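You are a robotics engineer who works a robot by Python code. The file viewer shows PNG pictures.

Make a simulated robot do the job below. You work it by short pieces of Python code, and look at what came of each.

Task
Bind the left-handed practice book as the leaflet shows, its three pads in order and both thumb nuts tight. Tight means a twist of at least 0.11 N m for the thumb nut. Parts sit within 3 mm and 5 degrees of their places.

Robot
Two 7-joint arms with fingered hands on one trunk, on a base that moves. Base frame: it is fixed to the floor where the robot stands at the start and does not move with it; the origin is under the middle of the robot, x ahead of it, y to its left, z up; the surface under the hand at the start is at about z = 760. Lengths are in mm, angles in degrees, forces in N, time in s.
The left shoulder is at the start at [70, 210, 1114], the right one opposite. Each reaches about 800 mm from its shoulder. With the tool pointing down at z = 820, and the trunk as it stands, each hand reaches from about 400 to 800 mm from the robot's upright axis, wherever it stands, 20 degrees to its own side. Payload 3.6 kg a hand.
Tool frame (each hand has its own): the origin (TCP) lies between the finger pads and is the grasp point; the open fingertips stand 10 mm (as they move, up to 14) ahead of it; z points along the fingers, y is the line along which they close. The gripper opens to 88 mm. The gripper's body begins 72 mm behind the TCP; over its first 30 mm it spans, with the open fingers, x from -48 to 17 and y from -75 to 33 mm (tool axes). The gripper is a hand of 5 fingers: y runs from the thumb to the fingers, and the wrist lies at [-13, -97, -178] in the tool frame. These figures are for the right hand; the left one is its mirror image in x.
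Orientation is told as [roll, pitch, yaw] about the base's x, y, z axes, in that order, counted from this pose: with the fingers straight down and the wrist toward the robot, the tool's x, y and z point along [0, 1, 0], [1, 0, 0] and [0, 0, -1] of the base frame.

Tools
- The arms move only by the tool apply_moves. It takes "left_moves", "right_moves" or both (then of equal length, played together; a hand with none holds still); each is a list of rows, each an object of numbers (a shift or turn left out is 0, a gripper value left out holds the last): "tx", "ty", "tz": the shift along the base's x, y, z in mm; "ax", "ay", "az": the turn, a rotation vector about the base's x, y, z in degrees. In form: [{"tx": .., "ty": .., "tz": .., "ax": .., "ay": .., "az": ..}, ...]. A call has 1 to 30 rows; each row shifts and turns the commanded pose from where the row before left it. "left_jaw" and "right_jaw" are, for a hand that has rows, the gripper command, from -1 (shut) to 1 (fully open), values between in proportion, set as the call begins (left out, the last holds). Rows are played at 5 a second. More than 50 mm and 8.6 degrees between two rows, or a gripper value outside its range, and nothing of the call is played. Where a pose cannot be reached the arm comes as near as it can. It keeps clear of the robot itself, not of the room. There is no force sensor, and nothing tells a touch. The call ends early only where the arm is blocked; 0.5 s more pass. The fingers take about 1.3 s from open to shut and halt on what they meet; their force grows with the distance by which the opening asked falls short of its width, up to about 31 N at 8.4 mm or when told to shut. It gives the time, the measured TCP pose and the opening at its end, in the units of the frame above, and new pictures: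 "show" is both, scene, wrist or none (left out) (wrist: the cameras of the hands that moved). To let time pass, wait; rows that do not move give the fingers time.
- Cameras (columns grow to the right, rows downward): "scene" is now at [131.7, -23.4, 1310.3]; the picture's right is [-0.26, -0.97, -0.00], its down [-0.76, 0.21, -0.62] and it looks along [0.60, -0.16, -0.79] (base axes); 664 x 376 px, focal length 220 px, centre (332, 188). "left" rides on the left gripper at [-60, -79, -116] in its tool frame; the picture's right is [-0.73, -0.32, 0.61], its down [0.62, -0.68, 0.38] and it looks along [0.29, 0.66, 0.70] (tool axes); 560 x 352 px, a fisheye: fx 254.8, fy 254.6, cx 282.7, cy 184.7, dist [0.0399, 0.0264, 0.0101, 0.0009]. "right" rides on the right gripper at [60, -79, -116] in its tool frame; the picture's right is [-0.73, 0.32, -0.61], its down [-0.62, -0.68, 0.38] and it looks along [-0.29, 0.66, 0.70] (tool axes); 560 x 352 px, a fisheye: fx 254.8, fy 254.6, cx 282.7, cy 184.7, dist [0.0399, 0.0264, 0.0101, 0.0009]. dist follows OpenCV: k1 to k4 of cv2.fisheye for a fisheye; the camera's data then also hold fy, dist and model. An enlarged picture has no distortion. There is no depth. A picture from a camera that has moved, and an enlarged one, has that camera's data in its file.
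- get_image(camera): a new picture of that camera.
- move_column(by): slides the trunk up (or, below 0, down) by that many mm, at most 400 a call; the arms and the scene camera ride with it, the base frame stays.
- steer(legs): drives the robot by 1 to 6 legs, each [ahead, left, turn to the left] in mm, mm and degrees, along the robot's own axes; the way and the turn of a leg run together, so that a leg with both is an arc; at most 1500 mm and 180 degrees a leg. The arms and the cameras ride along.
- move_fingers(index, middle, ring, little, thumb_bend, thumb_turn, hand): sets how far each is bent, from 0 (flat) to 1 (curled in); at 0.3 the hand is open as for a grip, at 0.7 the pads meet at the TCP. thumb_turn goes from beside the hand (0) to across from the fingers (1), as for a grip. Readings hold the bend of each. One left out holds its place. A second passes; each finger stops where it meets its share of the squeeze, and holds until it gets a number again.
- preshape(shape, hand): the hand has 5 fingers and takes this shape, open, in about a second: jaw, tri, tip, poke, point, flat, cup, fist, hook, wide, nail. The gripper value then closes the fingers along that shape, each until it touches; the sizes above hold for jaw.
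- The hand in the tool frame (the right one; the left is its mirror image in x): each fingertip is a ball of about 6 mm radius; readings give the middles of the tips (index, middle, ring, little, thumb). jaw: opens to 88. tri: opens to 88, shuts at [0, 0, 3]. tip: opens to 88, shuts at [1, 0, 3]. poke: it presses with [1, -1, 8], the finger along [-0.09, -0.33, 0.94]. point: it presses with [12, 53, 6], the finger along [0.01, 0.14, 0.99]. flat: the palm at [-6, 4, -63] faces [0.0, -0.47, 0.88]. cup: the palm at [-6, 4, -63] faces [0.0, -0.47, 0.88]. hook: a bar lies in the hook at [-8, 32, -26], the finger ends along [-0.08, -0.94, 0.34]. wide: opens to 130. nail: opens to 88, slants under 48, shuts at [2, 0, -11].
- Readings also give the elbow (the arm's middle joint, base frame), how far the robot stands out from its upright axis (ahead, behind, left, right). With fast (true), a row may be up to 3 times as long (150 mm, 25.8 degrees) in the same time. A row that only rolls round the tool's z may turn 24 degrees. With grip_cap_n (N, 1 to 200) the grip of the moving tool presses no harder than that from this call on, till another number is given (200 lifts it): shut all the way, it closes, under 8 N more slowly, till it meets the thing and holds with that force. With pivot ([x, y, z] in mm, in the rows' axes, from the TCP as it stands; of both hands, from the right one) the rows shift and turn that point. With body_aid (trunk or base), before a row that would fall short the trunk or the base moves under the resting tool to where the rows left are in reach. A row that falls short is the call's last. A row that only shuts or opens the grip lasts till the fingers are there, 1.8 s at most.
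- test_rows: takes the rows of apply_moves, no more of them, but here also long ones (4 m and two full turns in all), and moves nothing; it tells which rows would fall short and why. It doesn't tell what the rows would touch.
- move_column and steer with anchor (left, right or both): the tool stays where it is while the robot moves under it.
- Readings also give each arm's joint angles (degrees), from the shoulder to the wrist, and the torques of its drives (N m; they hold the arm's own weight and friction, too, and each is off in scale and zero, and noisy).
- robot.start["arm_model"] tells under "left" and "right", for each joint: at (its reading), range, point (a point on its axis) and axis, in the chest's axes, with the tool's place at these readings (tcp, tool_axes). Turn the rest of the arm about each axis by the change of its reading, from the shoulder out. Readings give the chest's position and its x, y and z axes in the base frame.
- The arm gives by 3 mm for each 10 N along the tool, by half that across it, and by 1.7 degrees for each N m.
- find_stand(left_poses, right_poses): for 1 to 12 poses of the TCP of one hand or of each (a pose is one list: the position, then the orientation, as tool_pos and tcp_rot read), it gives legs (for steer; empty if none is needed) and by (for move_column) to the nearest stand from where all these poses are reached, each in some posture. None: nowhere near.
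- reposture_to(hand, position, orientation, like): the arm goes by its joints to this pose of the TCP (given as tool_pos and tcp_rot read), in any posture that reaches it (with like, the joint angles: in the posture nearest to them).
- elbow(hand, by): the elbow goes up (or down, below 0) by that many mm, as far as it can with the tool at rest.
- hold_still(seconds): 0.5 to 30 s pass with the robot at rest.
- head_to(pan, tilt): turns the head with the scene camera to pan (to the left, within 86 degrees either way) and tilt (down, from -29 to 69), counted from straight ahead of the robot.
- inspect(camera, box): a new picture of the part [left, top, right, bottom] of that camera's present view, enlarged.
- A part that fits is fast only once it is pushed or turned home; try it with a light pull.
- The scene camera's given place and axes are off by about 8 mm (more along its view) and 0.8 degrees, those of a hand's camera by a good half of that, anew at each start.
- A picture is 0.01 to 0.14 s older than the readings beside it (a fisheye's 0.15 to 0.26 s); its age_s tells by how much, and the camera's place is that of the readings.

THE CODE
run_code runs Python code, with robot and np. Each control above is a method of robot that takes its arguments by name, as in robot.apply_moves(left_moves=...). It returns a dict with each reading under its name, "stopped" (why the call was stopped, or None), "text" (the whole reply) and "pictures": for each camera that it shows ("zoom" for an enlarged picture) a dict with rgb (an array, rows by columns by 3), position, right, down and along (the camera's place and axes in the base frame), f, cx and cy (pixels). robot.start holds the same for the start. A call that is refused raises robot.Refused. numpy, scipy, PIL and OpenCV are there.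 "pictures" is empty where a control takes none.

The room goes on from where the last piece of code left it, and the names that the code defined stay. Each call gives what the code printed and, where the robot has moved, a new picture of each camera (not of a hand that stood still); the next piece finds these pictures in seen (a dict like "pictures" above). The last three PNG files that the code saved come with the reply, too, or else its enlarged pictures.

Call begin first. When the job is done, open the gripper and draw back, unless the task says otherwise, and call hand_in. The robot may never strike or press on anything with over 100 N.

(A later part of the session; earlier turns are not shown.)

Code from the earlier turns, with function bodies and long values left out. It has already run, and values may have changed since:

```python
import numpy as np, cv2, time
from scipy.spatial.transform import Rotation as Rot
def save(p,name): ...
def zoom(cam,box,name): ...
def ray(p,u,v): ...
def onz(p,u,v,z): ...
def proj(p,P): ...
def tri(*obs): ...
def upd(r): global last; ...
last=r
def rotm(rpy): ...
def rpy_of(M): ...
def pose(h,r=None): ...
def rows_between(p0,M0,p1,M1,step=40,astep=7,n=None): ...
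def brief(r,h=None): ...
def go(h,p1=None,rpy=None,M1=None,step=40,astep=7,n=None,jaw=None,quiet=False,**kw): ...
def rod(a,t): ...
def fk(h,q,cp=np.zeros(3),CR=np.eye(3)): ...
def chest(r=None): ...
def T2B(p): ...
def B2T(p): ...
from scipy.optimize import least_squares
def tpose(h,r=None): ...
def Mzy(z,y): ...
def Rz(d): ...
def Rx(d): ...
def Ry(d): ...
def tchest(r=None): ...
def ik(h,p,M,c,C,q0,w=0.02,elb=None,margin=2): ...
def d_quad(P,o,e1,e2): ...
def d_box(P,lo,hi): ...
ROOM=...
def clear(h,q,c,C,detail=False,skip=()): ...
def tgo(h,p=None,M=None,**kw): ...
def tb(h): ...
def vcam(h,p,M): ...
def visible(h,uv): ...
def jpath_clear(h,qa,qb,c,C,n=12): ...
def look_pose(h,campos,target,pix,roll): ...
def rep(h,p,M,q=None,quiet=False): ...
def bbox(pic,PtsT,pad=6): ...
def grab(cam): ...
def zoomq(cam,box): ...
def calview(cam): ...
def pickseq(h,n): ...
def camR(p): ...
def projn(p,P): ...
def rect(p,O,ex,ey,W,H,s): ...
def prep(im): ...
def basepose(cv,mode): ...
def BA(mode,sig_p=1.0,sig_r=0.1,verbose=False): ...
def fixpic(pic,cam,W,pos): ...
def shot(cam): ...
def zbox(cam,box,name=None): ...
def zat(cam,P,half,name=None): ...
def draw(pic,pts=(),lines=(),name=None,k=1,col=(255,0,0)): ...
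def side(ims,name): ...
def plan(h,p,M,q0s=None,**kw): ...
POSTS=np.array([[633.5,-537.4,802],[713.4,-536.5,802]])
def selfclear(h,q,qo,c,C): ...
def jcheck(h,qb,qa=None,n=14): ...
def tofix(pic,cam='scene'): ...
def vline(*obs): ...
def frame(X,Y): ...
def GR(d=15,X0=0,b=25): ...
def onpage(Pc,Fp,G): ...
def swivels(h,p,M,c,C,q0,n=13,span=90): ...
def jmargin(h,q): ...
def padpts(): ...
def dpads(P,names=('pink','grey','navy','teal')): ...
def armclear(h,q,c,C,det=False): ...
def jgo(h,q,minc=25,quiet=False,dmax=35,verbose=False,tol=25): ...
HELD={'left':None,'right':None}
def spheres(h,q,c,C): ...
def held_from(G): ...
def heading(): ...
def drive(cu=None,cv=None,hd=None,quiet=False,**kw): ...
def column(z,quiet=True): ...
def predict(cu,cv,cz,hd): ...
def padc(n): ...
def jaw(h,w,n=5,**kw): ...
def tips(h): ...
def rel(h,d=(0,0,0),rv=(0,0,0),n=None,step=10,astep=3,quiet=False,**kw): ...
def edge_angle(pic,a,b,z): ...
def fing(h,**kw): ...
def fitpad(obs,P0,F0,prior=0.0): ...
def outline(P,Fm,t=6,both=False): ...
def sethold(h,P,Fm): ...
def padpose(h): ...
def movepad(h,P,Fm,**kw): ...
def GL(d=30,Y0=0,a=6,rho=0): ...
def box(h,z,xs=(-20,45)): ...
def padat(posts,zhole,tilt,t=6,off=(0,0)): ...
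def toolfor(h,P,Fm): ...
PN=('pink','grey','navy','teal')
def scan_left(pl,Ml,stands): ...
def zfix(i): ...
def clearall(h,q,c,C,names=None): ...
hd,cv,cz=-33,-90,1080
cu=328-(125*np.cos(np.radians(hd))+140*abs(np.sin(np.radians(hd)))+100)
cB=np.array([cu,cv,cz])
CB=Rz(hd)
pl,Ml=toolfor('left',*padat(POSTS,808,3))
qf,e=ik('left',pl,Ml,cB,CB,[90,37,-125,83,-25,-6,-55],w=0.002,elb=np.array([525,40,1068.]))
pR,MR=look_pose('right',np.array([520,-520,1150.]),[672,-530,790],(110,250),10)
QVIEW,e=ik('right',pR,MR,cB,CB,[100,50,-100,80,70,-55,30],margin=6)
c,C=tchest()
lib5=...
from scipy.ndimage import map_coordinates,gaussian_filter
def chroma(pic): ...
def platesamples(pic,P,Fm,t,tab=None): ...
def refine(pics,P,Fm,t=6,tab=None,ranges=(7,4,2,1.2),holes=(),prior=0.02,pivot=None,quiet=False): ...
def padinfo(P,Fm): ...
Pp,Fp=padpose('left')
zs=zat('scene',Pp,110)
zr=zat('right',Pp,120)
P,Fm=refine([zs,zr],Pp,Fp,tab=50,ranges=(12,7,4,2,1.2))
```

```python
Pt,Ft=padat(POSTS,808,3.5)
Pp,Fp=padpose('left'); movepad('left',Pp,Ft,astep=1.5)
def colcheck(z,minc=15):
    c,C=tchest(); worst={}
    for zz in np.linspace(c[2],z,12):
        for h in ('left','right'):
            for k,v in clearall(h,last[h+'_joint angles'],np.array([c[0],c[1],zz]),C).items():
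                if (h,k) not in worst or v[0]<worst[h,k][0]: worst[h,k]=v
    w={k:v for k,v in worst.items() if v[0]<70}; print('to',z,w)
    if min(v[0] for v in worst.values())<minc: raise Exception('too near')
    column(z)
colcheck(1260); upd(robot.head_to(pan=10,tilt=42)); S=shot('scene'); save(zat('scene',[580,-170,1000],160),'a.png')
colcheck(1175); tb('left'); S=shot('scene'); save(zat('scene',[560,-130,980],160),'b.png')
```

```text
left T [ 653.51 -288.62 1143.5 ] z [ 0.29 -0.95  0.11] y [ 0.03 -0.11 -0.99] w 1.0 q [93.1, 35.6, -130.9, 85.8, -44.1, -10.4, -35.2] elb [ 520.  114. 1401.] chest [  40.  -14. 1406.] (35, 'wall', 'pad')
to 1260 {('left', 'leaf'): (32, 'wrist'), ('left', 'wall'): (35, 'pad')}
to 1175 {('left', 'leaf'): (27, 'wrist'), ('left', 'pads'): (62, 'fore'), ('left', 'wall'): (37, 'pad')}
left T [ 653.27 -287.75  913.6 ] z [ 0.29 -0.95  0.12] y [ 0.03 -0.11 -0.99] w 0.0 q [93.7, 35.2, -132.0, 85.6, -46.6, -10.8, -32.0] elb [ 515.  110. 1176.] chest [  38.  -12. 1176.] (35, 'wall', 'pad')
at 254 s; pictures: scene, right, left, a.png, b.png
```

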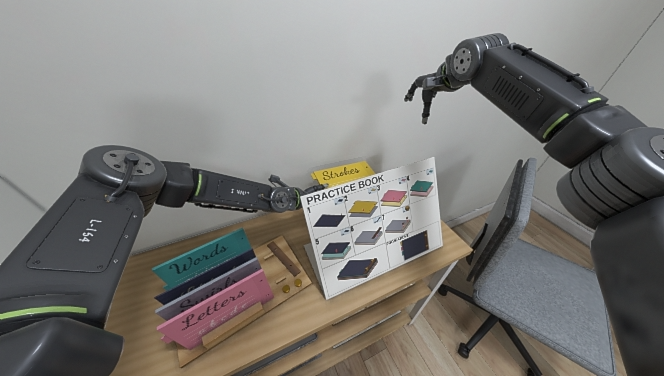

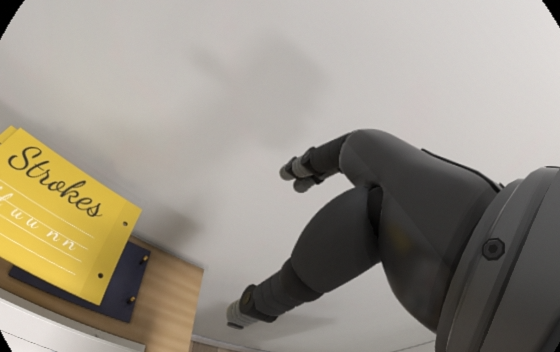

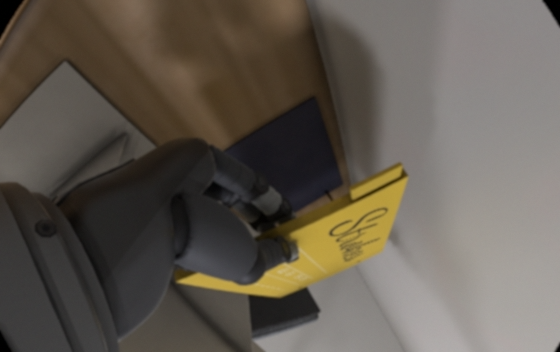

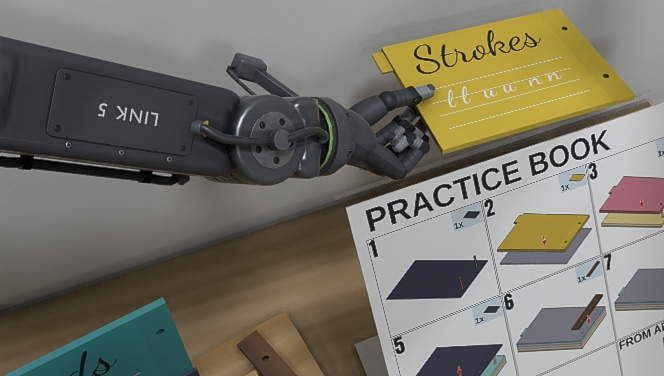

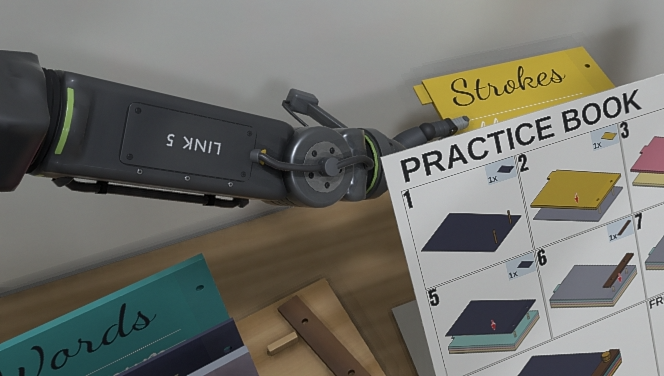

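```python
def drivecheck(cu,cv,minc=15):
    c,C=tchest(); worst={}
    for t in np.linspace(0,1,8):
        cc=c+(np.array([cu,cv,c[2]])-c)*t
        for h in ('left','right'):
            for k,v in clearall(h,last[h+'_joint angles'],cc,C).items():
                if (h,k) not in worst or v[0]<worst[h,k][0]: worst[h,k]=v
    print('to',cu,cv,{k:v for k,v in worst.items() if v[0]<70})
    if min(v[0] for v in worst.values())<minc: raise Exception('too near')
    drive(cu,cv,quiet=True)
    if last['stopped']: print('STOPPED',last['stopped'])
colcheck(1150); drivecheck(44,-50); colcheck(1110); drivecheck(46,-72); tb('left'); tb('right')
R=shot('right'); L=shot('left'); Pp,Fp=padpose('left'); zr=zat('right',Pp+[0,-30,0],120); zr2=zat('right',[673,-525,810],62)
P,Fm=refine([zr,zr2,R,L],Pp,Fp,tab=50,ranges=(12,7,4,2,1.2),pivot=(np.array([-89,-2,0]),Pp+Fp@np.array([-89,-2,0]),0.5)); sethold('left',P,Fm); padinfo(P,Fm)
side([draw(zr,POSTS,outline(P,Fm)),draw(zr2,POSTS,outline(P,Fm))],'a.png')
```

```text
to 1150 {('left', 'leaf'): (39, 'wrist'), ('left', 'pads'): (42, 'fore'), ('left', 'wall'): (35, 'pad')}
to 44 -50 {('left', 'leaf'): (29, 'fore'), ('left', 'pads'): (45, 'fore'), ('left', 'wall'): (30, 'pad')}
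to 1110 {('left', 'leaf'): (30, 'fore'), ('left', 'pads'): (35, 'fore'), ('left', 'wall'): (28, 'pad'), ('right', 'leaf'): (47, 'fing')}
to 46 -72 {('left', 'leaf'): (36, 'fore'), ('left', 'pads'): (34, 'fore'), ('left', 'wall'): (28, 'pad'), ('right', 'leaf'): (45, 'fing')}
left T [ 661.06 -345.94  846.7 ] z [ 0.28 -0.95  0.11] y [ 0.03 -0.11 -0.99] w 0.2 q [93.3, 35.0, -132.0, 85.3, -47.8, -10.9, -30.9] elb [ 522.   50. 1106.] chest [  46.  -71. 1112.] (29, 'wall', 'pad')
right T [ 602.11 -592.12 1086.4 ] z [ 0.23 -0.08 -0.97] y [ 0.95 -0.2   0.24] w 82.9 q [102.2, 19.7, -88.1, 46.5, 87.1, -51.5, 6.6] elb [ 185. -507. 1174.] chest [  46.  -71. 1112.] (47, 'leaf', 'fing')
refine n 214 med 0.15 moved [-5.1 -4.3  1.1 -1.2  0.5 -3.4]
in hand: centre [28.66 11.11 86.29] X [0.34 0.14 0.93] Z [ 0.   -0.99  0.15]
pad centre [ 658.62 -437.5   845.39] yaw -2.95 tilt 2.27 roll -0.52
at 260 s; pictures: scene, right, left, a.png
```

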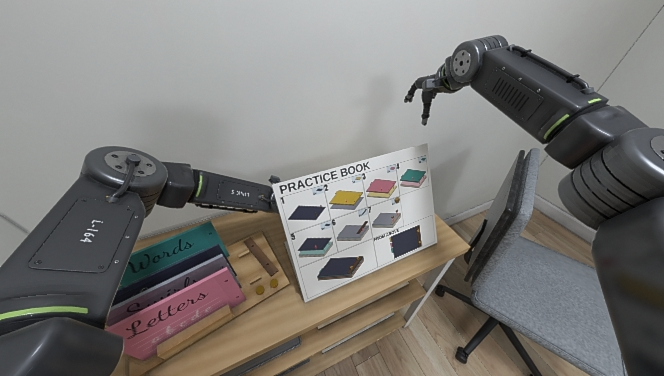

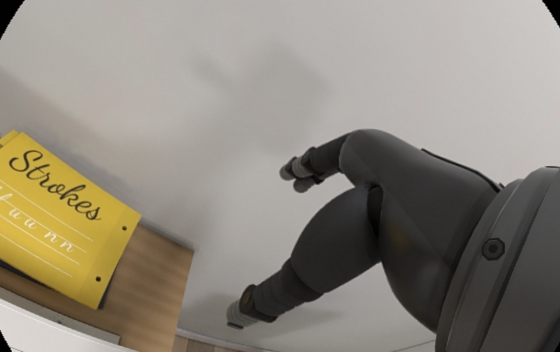

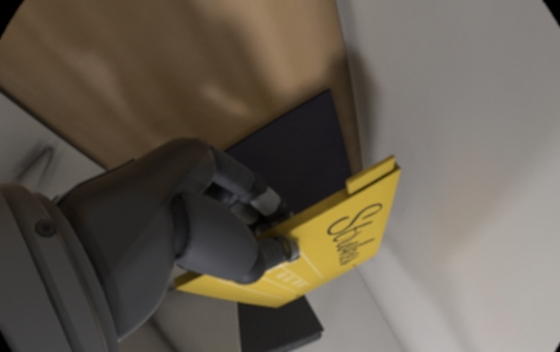

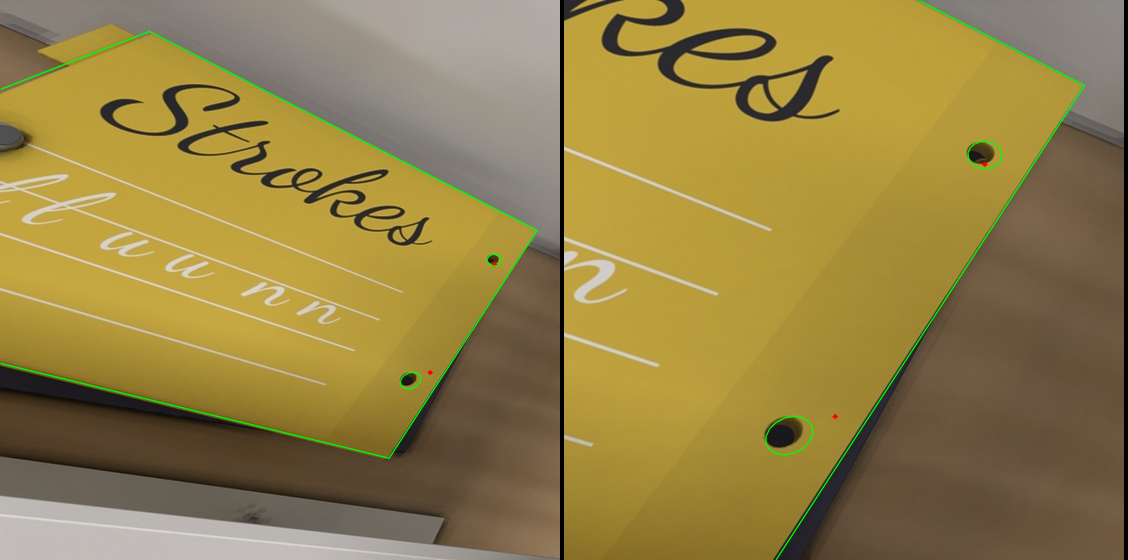

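```python
HX=92.0
def outline(P,Fm,t=6,both=False):
    L=[[P+Fm@np.array([a,b,t/2]) for a,b in ((-105,-74),(105,-74),(105,74),(-105,74),(-105,-74))]]
    L=[[l[i]+(l[i+1]-l[i])*s for i in range(4) for s in np.linspace(0,1,6)] for l in L]
    for b in (-40,40): L.append([P+Fm@np.array([HX+3.5*np.cos(a),b+3.5*np.sin(a),t/2]) for a in np.linspace(0,2*np.pi,17)])
    return L
def padat(posts,zhole,tilt,t=6,off=(0,0)):
    Y=posts[1]-posts[0];Y[2]=0;Y/=np.linalg.norm(Y);X=np.array([Y[1],-Y[0],0.])
    Fm=frame(X*np.cos(np.radians(tilt))-np.array([0,0,np.sin(np.radians(tilt))]),Y)
    Hc=posts.mean(0)+X*off[0]+Y*off[1];Hc[2]=zhole
    return Hc-Fm@np.array([HX,0,-t/2]),Fm
def holes_of(P,Fm,t=6,face=-1): return np.array([P+Fm@np.array([HX,b,face*t/2]) for b in (-40,40)])
def trackpad(tab,t=6,ranges=(8,4,2,1.2),name='a.png',usel=True):
    R=shot('right'); L=shot('left'); Pp,Fp=padpose('left'); zr=zat('right',Pp+[0,-10,0],125); zr2=zat('right',holes_of(Pp,Fp).mean(0)+[0,-8,0],62)
    pv=np.array([-89,-2,0.])
    P,Fm=refine([zr,zr2,R]+([L] if usel else []),Pp,Fp,t=t,tab=tab,ranges=ranges,pivot=(pv,Pp+Fp@pv,0.5)); sethold('left',P,Fm); padinfo(P,Fm); print('holes',holes_of(P,Fm,t))
    side([draw(zr,POSTS,outline(P,Fm,t)),draw(zr2,POSTS,outline(P,Fm,t))],name); return P,Fm,zr,zr2
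movepad('left',*padat(POSTS,822,3,off=(-20,0)),step=6,astep=1); print(clearall('left',last['left_joint angles'],*tchest()))
P,Fm,zr,zr2=trackpad(50)
```

```text
left T [ 669.87 -333.28  831.1 ] z [ 0.34 -0.93  0.1 ] y [ 0.05 -0.09 -0.99] w 0.2 q [94.9, 33.6, -137.1, 85.9, -40.7, -15.3, -33.7] elb [ 526.   46. 1112.] chest [  45.  -72. 1108.] (19, 'wall', 'pad')
{'leaf': (39, 'fore'), 'pads': (46, 'fore'), 'wall': (19, 'pad'), 'lwall': (261, 'upper')}
refine n 214 med 0.2 moved [ 1.3 -0.7 -1.2  0.7 -2.9  0.9]
in hand: centre [27.66 12.41 87.27] X [0.32 0.16 0.94] Z [ 0.05 -0.99  0.15]
pad centre [ 674.58 -425.44  826.82] yaw 1.77 tilt 3.99 roll 2.72
holes [[ 637.62 -518.07  815.53]
 [ 717.5  -515.86  819.32]]
at 261 s; pictures: scene, left, a.png
```

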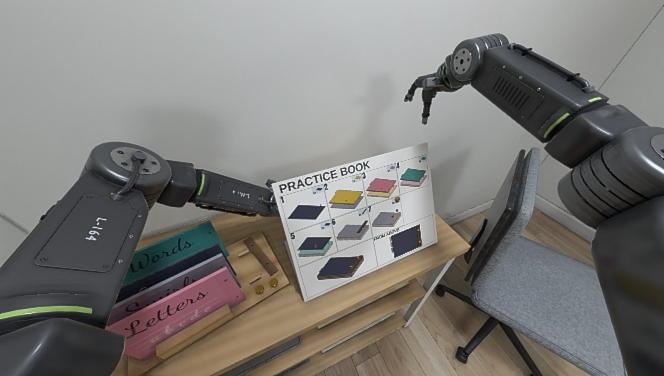

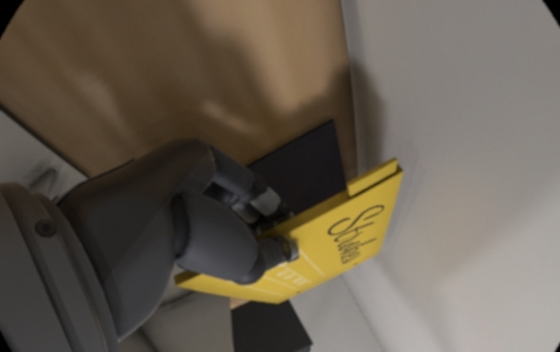

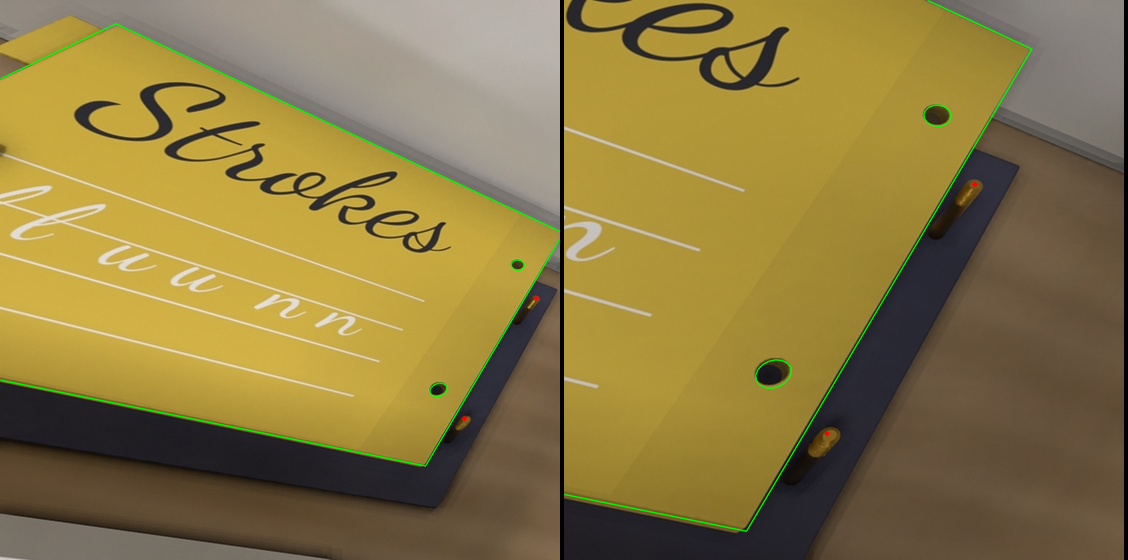

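```python
for k in range(3):
    upd(robot.hold_still(seconds=0.8)); P,Fm,zr,zr2=trackpad(50)
print(last['left_fingertips'])
```

```text
refine n 215 med 0.2 moved [ 1.5  0.7  0.3 -0.   0.3 -0. ]
in hand: centre [25.99 12.11 87.14] X [0.32 0.16 0.94] Z [ 0.05 -0.99  0.15]
pad centre [ 674.97 -425.32  829.3 ] yaw 1.75 tilt 3.51 roll 2.57
holes [[ 637.96 -518.03  818.88]
 [ 717.85 -515.8   822.46]]
refine n 215 med 0.21 moved [-0.1  0.  -0.  -0.   0.  -0. ]
in hand: centre [26.04 12.12 87.08] X [0.32 0.16 0.94] Z [ 0.05 -0.99  0.15]
pad centre [ 674.91 -425.29  829.28] yaw 1.74 tilt 3.49 roll 2.53
holes [[ 637.88 -517.99  818.92]
 [ 717.77 -515.78  822.45]]
refine n 215 med 0.2 moved [ 0. -0.  0. -0. -0.  0.]
in hand: centre [26.05 12.12 87.12] X [0.32 0.16 0.94] Z [ 0.05 -0.99  0.15]
pad centre [ 674.92 -425.33  829.28] yaw 1.74 tilt 3.49 roll 2.54
holes [[ 637.89 -518.04  818.92]
 [ 717.78 -515.82  822.46]]
[[-7.5, 6.5, 2.7], [7.2, 7.5, 2.5], [20.9, -4.1, -55.6], [31.1, -3.8, -60.0], [-0.6, -7.0, 2.1]]
at 264 s; pictures: scene, a.png
```

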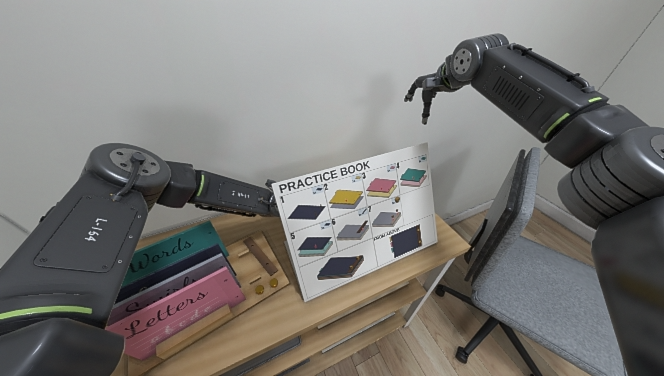

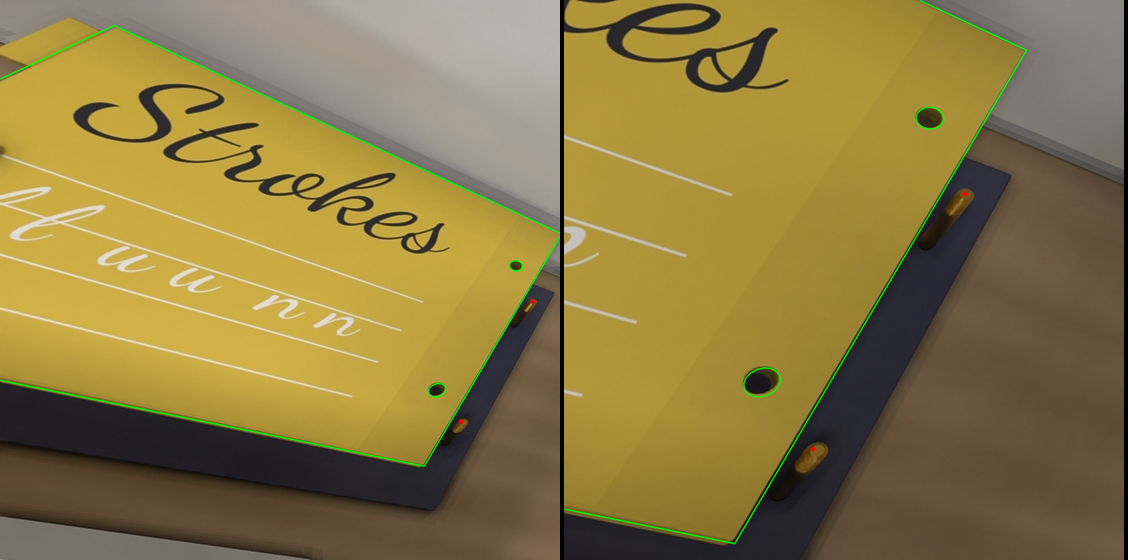

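```python
lib6='''
def settle(t=0.8): upd(robot.hold_still(seconds=t))
def padmove(h,Pn,Fn,Pc,Fc,**kw):
    """relative move that takes the plate from the measured pose (Pc,Fc) to (Pn,Fn)"""
    W=Fn@Fc.T; p=Pc-Fc@HELD[h][1].T@HELD[h][0]; pn=Pn+W@(p-Pc)
    rel(h,pn-p,Rot.from_matrix(W).as_rotvec(degrees=True),**kw); settle()
def crop(pic,P,half=9,k=20,marks=(),circ=()):
    """top view (far side up) of the picture laid on the level plane through P"""
    P=np.array(P,float); n=int(2*half*k); O_=P+np.array([half,half,0]); im,_=rect(pic,O_,np.array([0,-1.,0]),np.array([-1.,0,0]),n,n,k); im=im.copy()
    im=np.clip(255*(im/255.)**0.7,0,255).astype(np.uint8)
    for i in range(-int(half),int(half)+1):
        x=int((half+i)*k); L_=10 if i%5==0 else 5
        cv2.line(im,(x,0),(x,L_),(255,255,255),1); cv2.line(im,(0,x),(L_,x),(255,255,255),1)
    for Q,r_ in circ:
        cv2.circle(im,(int(round((O_[1]-Q[1])*k*16)),int(round((O_[0]-Q[0])*k*16))),int(r_*k*16),(0,255,0),1,cv2.LINE_AA,4)
    return im
'''
exec(lib6)
padmove('left',*padat(POSTS,810,3.5,off=(-20,0)),P,Fm,step=4,astep=1)
P,Fm,zr,zr2=trackpad(50)
zn=zat('right',POSTS[0]+[0,10,5],30); zf=zat('right',POSTS[1]+[0,10,5],30); Ht=holes_of(P,Fm,face=1)
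side([crop(zn,POSTS[0],7,circ=[(POSTS[0],1.75)]),crop(zf,POSTS[1],7,circ=[(POSTS[1],1.75)]),crop(zn,Ht[0],7,circ=[(Ht[0],3.5)]),crop(zf,Ht[1],7,circ=[(Ht[1],3.5)])],'b.png')
```

```text
left T [ 669.49 -334.14  822.8 ] z [ 0.33 -0.94  0.09] y [ 0.   -0.09 -1.  ] w 0.2 q [90.6, 35.7, -131.1, 83.6, -46.0, -10.8, -31.6] elb [ 526.   53. 1091.] chest [  45.  -72. 1108.] (18, 'wall', 'pad')
refine n 216 med 0.19 moved [-0.9 -0.7 -0.4  0.2 -0.4  0.3]
in hand: centre [27.12 12.63 87.45] X [0.31 0.16 0.94] Z [ 0.06 -0.99  0.15]
pad centre [ 672.9  -426.53  819.05] yaw 0.86 tilt 3.73 roll 0.46
holes [[ 634.31 -518.71  809.75]
 [ 714.3  -517.55  810.39]]
at 266 s; pictures: scene, left, a.png, b.png
```

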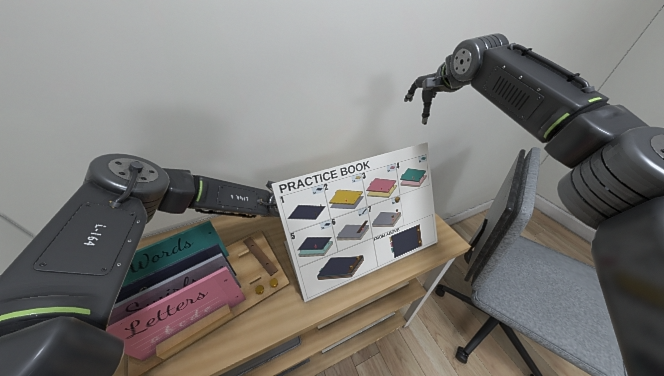

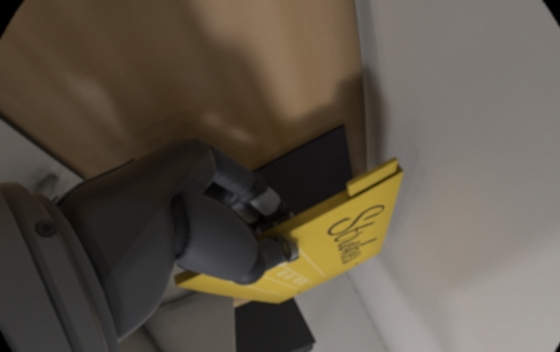

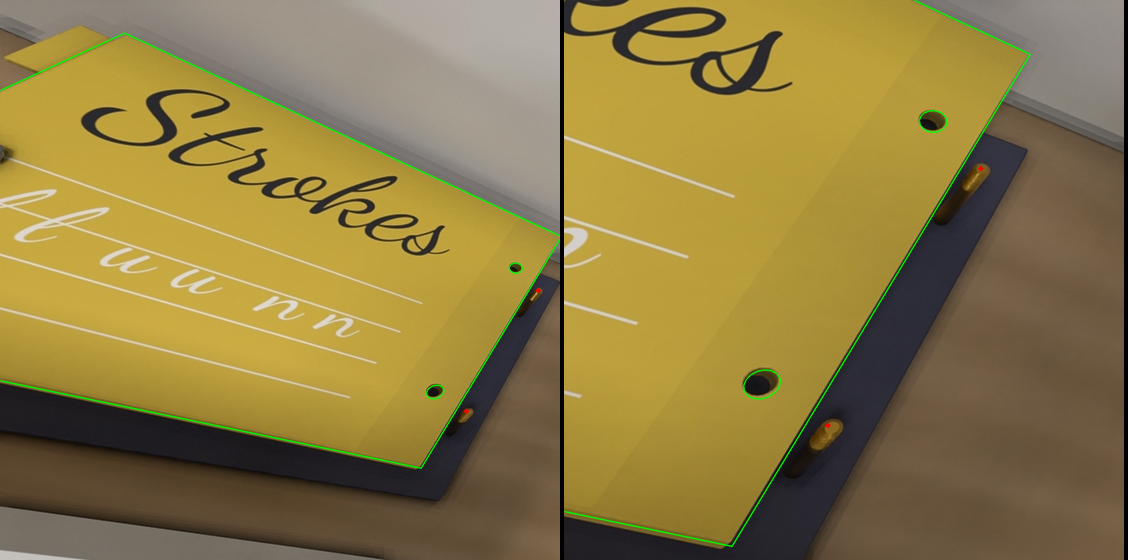

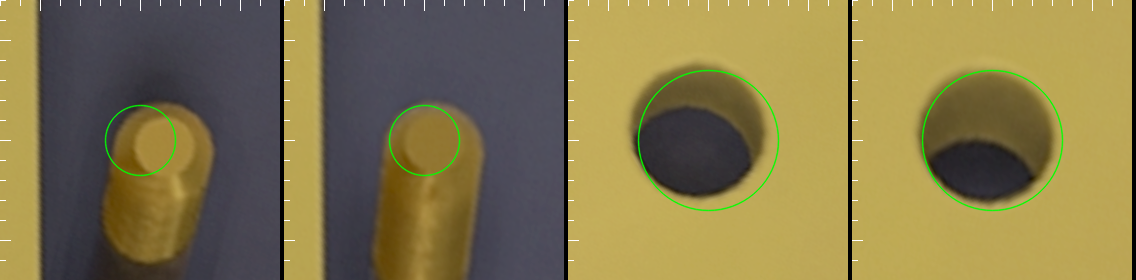

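```python
lib7='''
REFPTS=[np.array([758,-668,760.]),np.array([571,-588,761.])]
def statics(): return [rect(zat('right',Q,28),Q+np.array([20,20,0]),np.array([0,-1.,0]),np.array([-1.,0,0]),240,240,6)[0] for Q in REFPTS]
def drift(ref):
    out=[]
    for a,b in zip(ref,statics()):
        a=cv2.GaussianBlur(a.astype(np.float32),(0,0),1.2);b=cv2.GaussianBlur(b.astype(np.float32),(0,0),1.2)
        m=cv2.matchTemplate(b,a[40:200,40:200],cv2.TM_CCOEFF_NORMED);_,mv,_,(x,y)=cv2.minMaxLoc(m); out.append([-(y-40)/6,-(x-40)/6,mv])
    out=np.array(out); print('drift',out.round(2).tolist()); return np.r_[out[:,:2].mean(0),0]
def fithole(pic,Hc,r=3.3):
    n=280;k=20;O_=Hc+np.array([7,7,0]); im,_=rect(pic,O_,np.array([0,-1.,0]),np.array([-1.,0,0]),n,n,k); im=cv2.GaussianBlur(im.astype(np.float32),(0,0),2)
    an=np.linspace(0,2*np.pi,48,endpoint=False); best=None
    for dx in np.arange(-40,41,2):
        for dy in np.arange(-40,41,2):
            def ring(rr): return im[np.clip((140+dy+rr*k*np.sin(an)).round().astype(int),0,n-1),np.clip((140+dx+rr*k*np.cos(an)).round().astype(int),0,n-1)]
            o_=ring(r+0.25); sc=np.minimum(np.linalg.norm(o_-ring(r-0.25),axis=1),30).mean()-2*np.linalg.norm(o_-np.median(o_,0),axis=1).mean()
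            if best is None or sc>best[0]: best=(sc,dx,dy)
    return Hc+np.array([-best[2]/k,-best[1]/k,0])
def lookholes(P,Fm,posts,t=6,name='b.png'):
    Ht=holes_of(P,Fm,t,1); zz=[zat('right',(Ht[i]+posts[i])/2,28) for i in (0,1)]; Hm=np.array([fithole(zz[i],Ht[i]) for i in (0,1)])
    Hu=Hm-Fm[:,2]*t
    side([crop(zz[i],posts[i],7,circ=[(posts[i],1.5)]) for i in (0,1)]+[crop(zz[i],Hm[i],7,circ=[(Hm[i],3.3)]) for i in (0,1)],name)
    print('holes under',Hu.round(2).tolist(),'minus posts',(Hu-posts).round(2).tolist()); return Hu
def holemove(Hu,posts,dz=0,**kw):
    a=np.degrees(np.arctan2(*(posts[1]-posts[0])[1::-1])-np.arctan2(*(Hu[1]-Hu[0])[1::-1])); d=(posts-Hu).mean(0); d[2]=dz
    p,M=tpose('left'); arm=p-Hu.mean(0); d=d+Rz(a)@arm-arm; print('move',d,'yaw',round(a,2)); rel('left',d,[0,0,a],**kw); settle()
'''
exec(lib7)
POSTS=np.array([[633.25,-538.6,802],[713.3,-537.2,802]])
REF=statics(); Hu=lookholes(P,Fm,POSTS)
holemove(Hu,POSTS,dz=-4,step=4)
P,Fm,zr,zr2=trackpad(50); dr=drift(REF); Hu=lookholes(P,Fm,POSTS+dr)
```

```text
holes under [[634.71, -518.21, 809.75], [714.5, -517.25, 810.39]] minus posts [[1.46, 20.39, 7.75], [1.2, 19.95, 8.39]]
move [ -2.33 -20.2   -4.  ] yaw 0.31
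left T [ 666.12 -355.29  817.3 ] z [ 0.34 -0.94  0.09] y [ 0.   -0.09 -1.  ] w 0.0 q [90.7, 31.1, -132.8, 80.9, -42.5, -12.0, -31.5] elb [ 519.   30. 1094.] chest [  45.  -72. 1108.] (22, 'wall', 'pad')
refine n 220 med 0.13 moved [ 0.4  0.4  0.1  0.2  0.2 -1. ]
in hand: centre [26.64 12.51 87.19] X [0.33 0.16 0.93] Z [ 0.06 -0.99  0.15]
pad centre [ 670.34 -446.26  813.91] yaw 0.31 tilt 4.09 roll 0.22
holes [[ 630.85 -538.01  804.2 ]
 [ 710.85 -537.6   804.51]]
drift [[0.5, 0.0, 1.0], [0.67, 0.17, 1.0]]
holes under [[631.35, -537.71, 804.2], [711.15, -537.5, 804.51]] minus posts [[-2.48, 0.8, 2.2], [-2.74, -0.39, 2.51]]
at 269 s; pictures: scene, left, a.png, b.png
```

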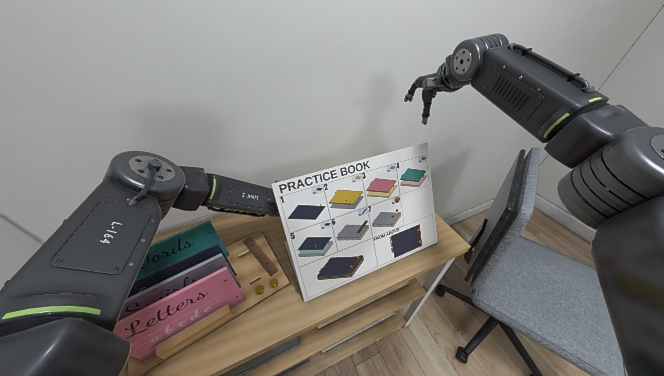

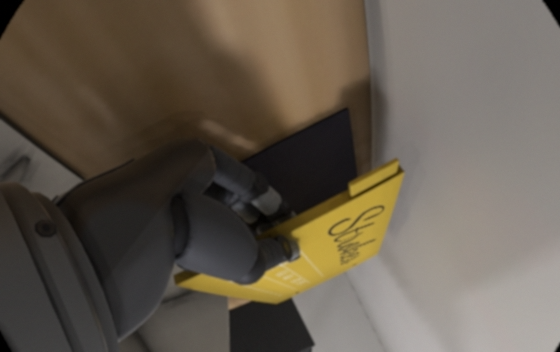

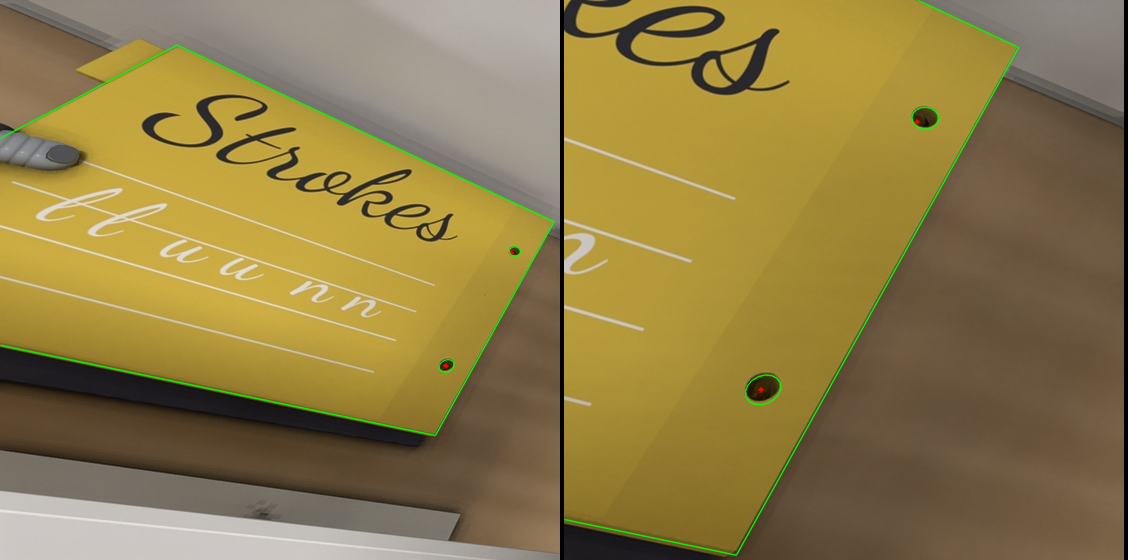

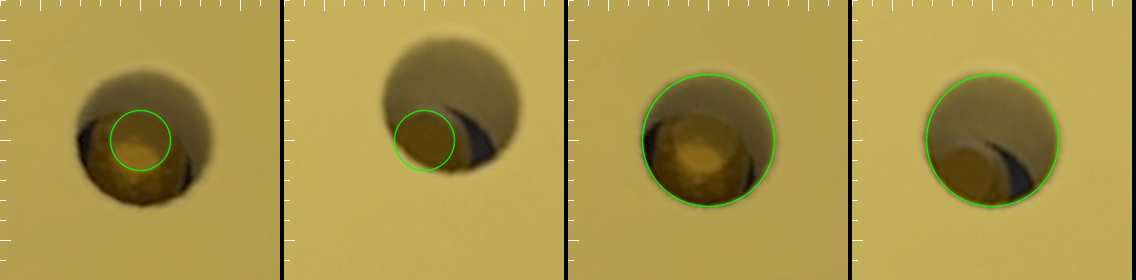

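```python
holemove(Hu,POSTS+dr,dz=0,step=2,astep=0.5)
P,Fm,zr,zr2=trackpad(50); dr=drift(REF); Hu=lookholes(P,Fm,POSTS+dr)
```

```text
move [-0.11 -0.31  0.  ] yaw 0.85
left T [ 664.2  -355.98  819.1 ] z [ 0.35 -0.93  0.09] y [ 0.01 -0.09 -1.  ] w 0.0 q [91.7, 30.2, -134.7, 81.4, -40.2, -13.7, -31.7] elb [ 522.   27. 1096.] chest [  45.  -73. 1108.] (20, 'wall', 'pad')
refine n 221 med 0.16 moved [ 0.1  1.  -0.  -0.1  0.3 -0.1]
in hand: centre [26.24 12.45 86.28] X [0.33 0.16 0.93] Z [ 0.05 -0.99  0.15]
pad centre [ 670.52 -446.71  815.13] yaw 1.19 tilt 3.9 roll 0.01
holes [[ 632.43 -539.1   805.89]
 [ 712.42 -537.44  805.9 ]]
drift [[0.5, 0.0, 1.0], [0.67, 0.17, 1.0]]
holes under [[632.93, -538.9, 805.89], [712.52, -537.34, 805.9]] minus posts [[-0.9, -0.39, 3.89], [-1.37, -0.22, 3.9]]
at 271 s; pictures: scene, a.png, b.png
```

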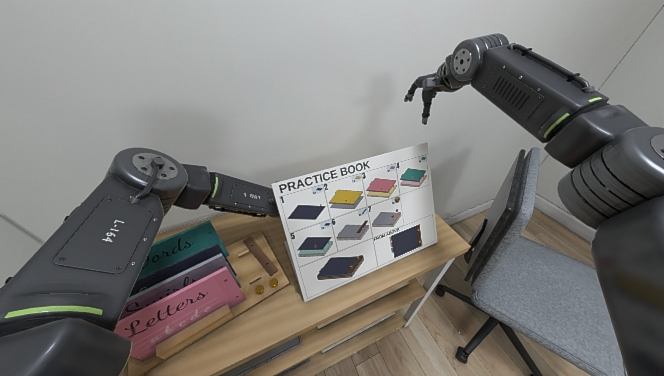

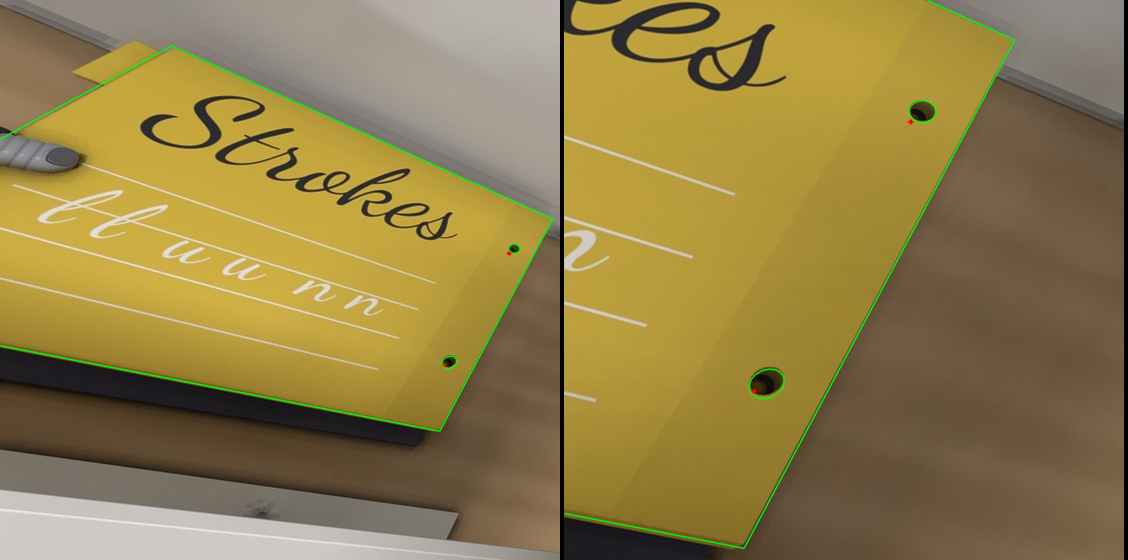

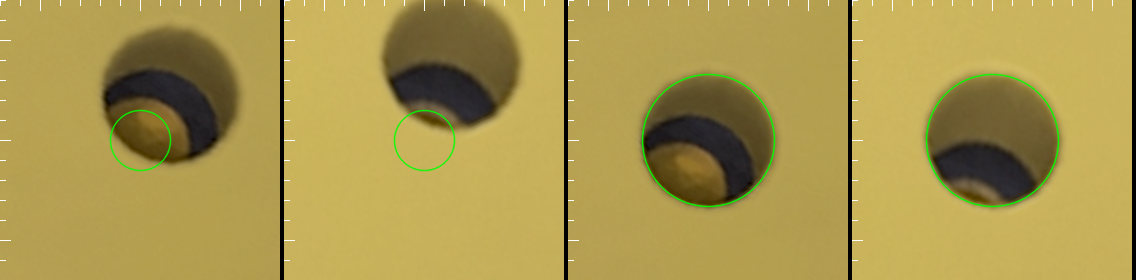

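```python
rel('left',[1.0,0.3,-1],n=2,quiet=True); rel('left',[0,0,-11],step=1.5); settle()
P,Fm,zr,zr2=trackpad(50); dr=drift(REF); Hu=lookholes(P,Fm,POSTS+dr)
```

```text
left T [ 668.29 -354.25  807.8 ] z [ 0.35 -0.93  0.09] y [ 0.01 -0.09 -1.  ] w 1.1 q [88.9, 30.6, -132.5, 79.7, -42.5, -13.2, -31.6] elb [ 522.   26. 1084.] chest [  45.  -72. 1108.] (19, 'wall', 'pad')
refine n 219 med 0.17 moved [-1.  -0.4  3.8 -2.9 -0.6  0.7]
in hand: centre [27.37  8.72 86.62] X [0.32 0.11 0.94] Z [ 0.04 -0.99  0.1 ]
pad centre [ 673.61 -445.22  807.42] yaw 1.68 tilt 0.77 roll 0.53
holes [[ 636.35 -538.3   802.82]
 [ 716.31 -535.97  803.57]]
drift [[0.5, 0.0, 1.0], [0.83, 0.17, 0.99]]
holes under [[636.85, -538.0, 802.82], [716.51, -535.77, 803.57]] minus posts [[2.93, 0.51, 0.82], [2.55, 1.35, 1.57]]
at 275 s; pictures: scene, left, a.png, b.png
```

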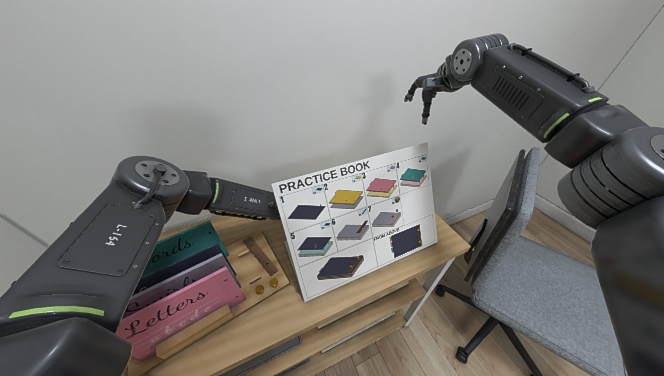

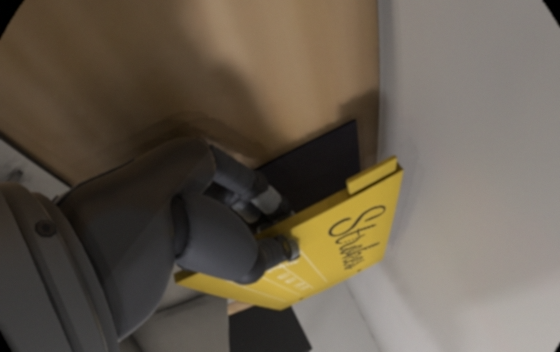

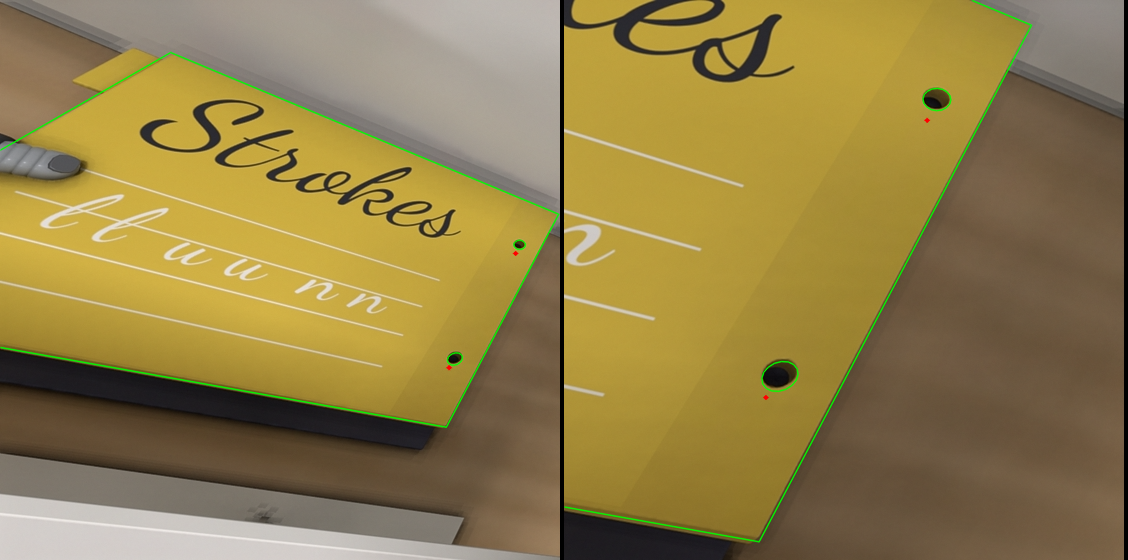

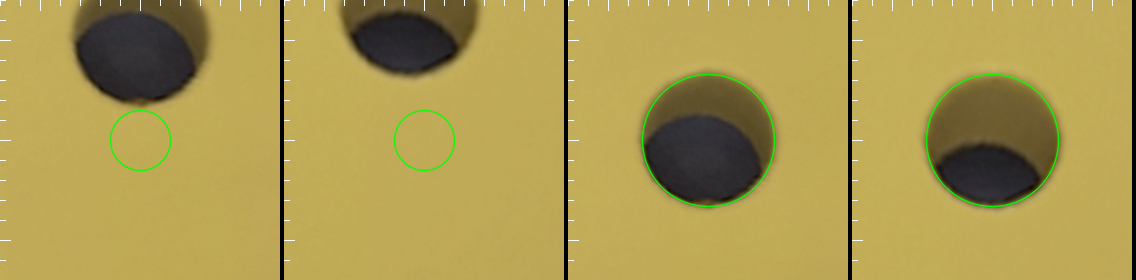

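```python
rel('left',[0,0,4],step=1.5,quiet=True)
holemove(Hu,POSTS+dr,dz=0,n=4)
P,Fm,zr,zr2=trackpad(50); dr=drift(REF); Hu=lookholes(P,Fm,POSTS+dr)
```

```text
move [-0.82 -0.84  0.  ] yaw -0.6
left T [ 667.72 -355.85  811.7 ] z [ 0.35 -0.93  0.09] y [ 0.   -0.09 -1.  ] w 0.3 q [89.4, 30.7, -132.2, 79.7, -42.7, -12.2, -31.6] elb [ 524.   29. 1087.] chest [  45.  -72. 1108.] (20, 'wall', 'pad')
refine n 222 med 0.15 moved [ 2.2  0.1 -1.5  0.8 -0.1  1.1]
in hand: centre [25.21 10.21 87.11] X [0.3  0.12 0.94] Z [ 0.05 -0.99  0.12]
pad centre [ 673.9  -446.88  809.58] yaw 2.19 tilt 2.01 roll 0.5
holes [[ 637.46 -540.17  803.01]
 [ 717.4  -537.14  803.71]]
drift [[0.5, 0.0, 1.0], [0.67, 0.17, 0.99]]
holes under [[637.96, -539.87, 803.01], [717.5, -536.94, 803.71]] minus posts [[4.13, -1.35, 1.01], [3.62, 0.18, 1.71]]
at 278 s; pictures: scene, left, a.png, b.png
```

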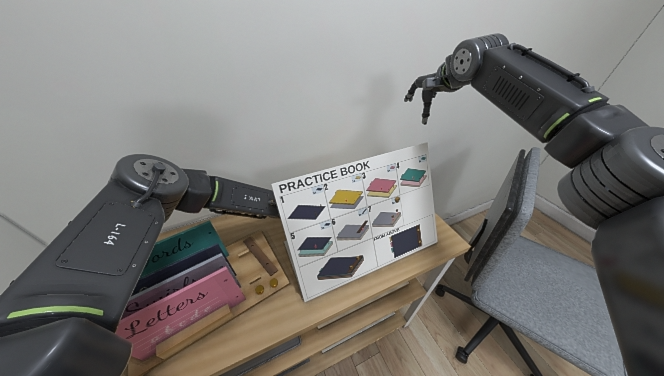

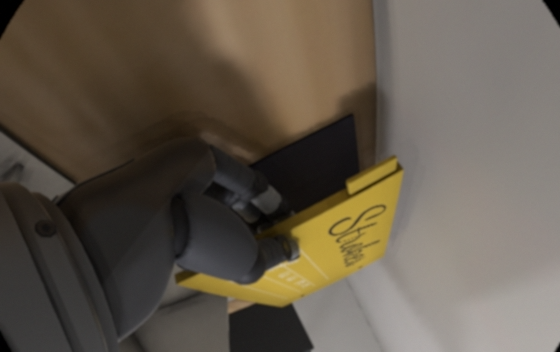

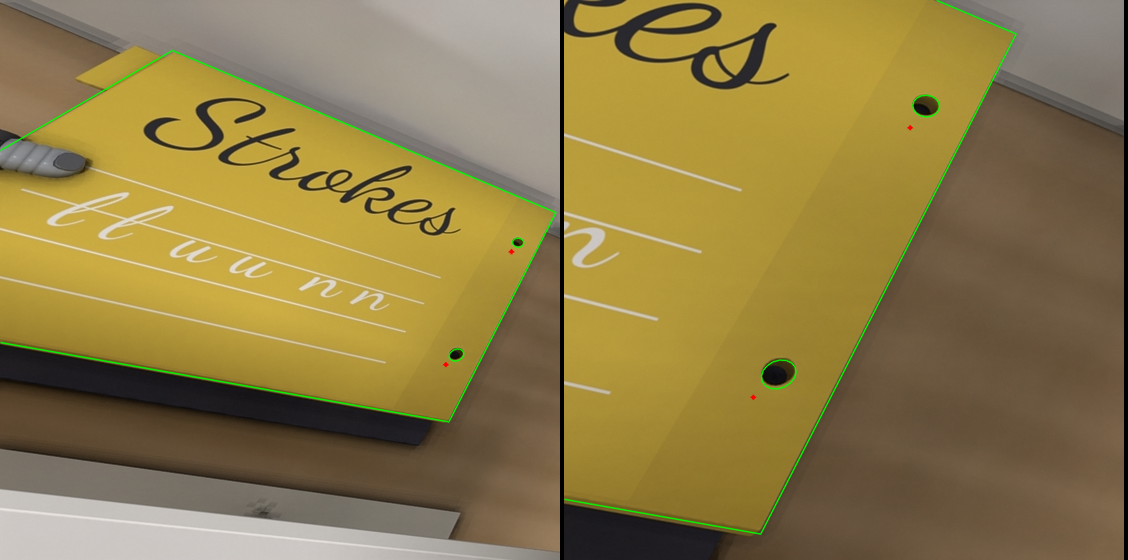

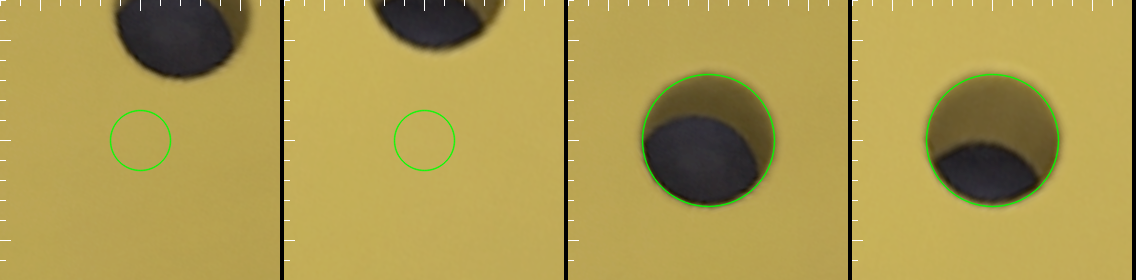

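```python
rel('left',[0,0,12],step=3,quiet=True); rel('left',[-3,19,0],step=4,quiet=True); rel('left',[0,0,-3],step=1.5); settle()
P,Fm,zr,zr2=trackpad(50); dr=drift(REF); Hu=lookholes(P,Fm,POSTS+dr)
```

```text
left T [ 663.74 -337.54  820.6 ] z [ 0.34 -0.94  0.09] y [ 0.01 -0.09 -1.  ] w 0.4 q [91.6, 34.0, -133.7, 84.5, -42.3, -13.5, -32.9] elb [ 524.   49. 1099.] chest [  45.  -72. 1108.] (19, 'wall', 'pad')
refine n 215 med 0.2 moved [-0.6 -0.1 -2.5  1.4  1.  -0.6]
in hand: centre [25.71 12.71 86.78] X [0.32 0.15 0.94] Z [ 0.04 -0.99  0.14]
pad centre [ 670.06 -428.5   816.47] yaw 1.75 tilt 3.17 roll -0.34
holes [[ 632.86 -521.38  808.62]
 [ 712.82 -518.92  808.14]]
drift [[0.5, 0.0, 1.0], [0.67, 0.17, 1.0]]
holes under [[633.26, -520.98, 808.62], [712.82, -518.72, 808.14]] minus posts [[-0.57, 17.53, 6.62], [-1.06, 18.4, 6.14]]
at 282 s; pictures: scene, left, a.png, b.png
```

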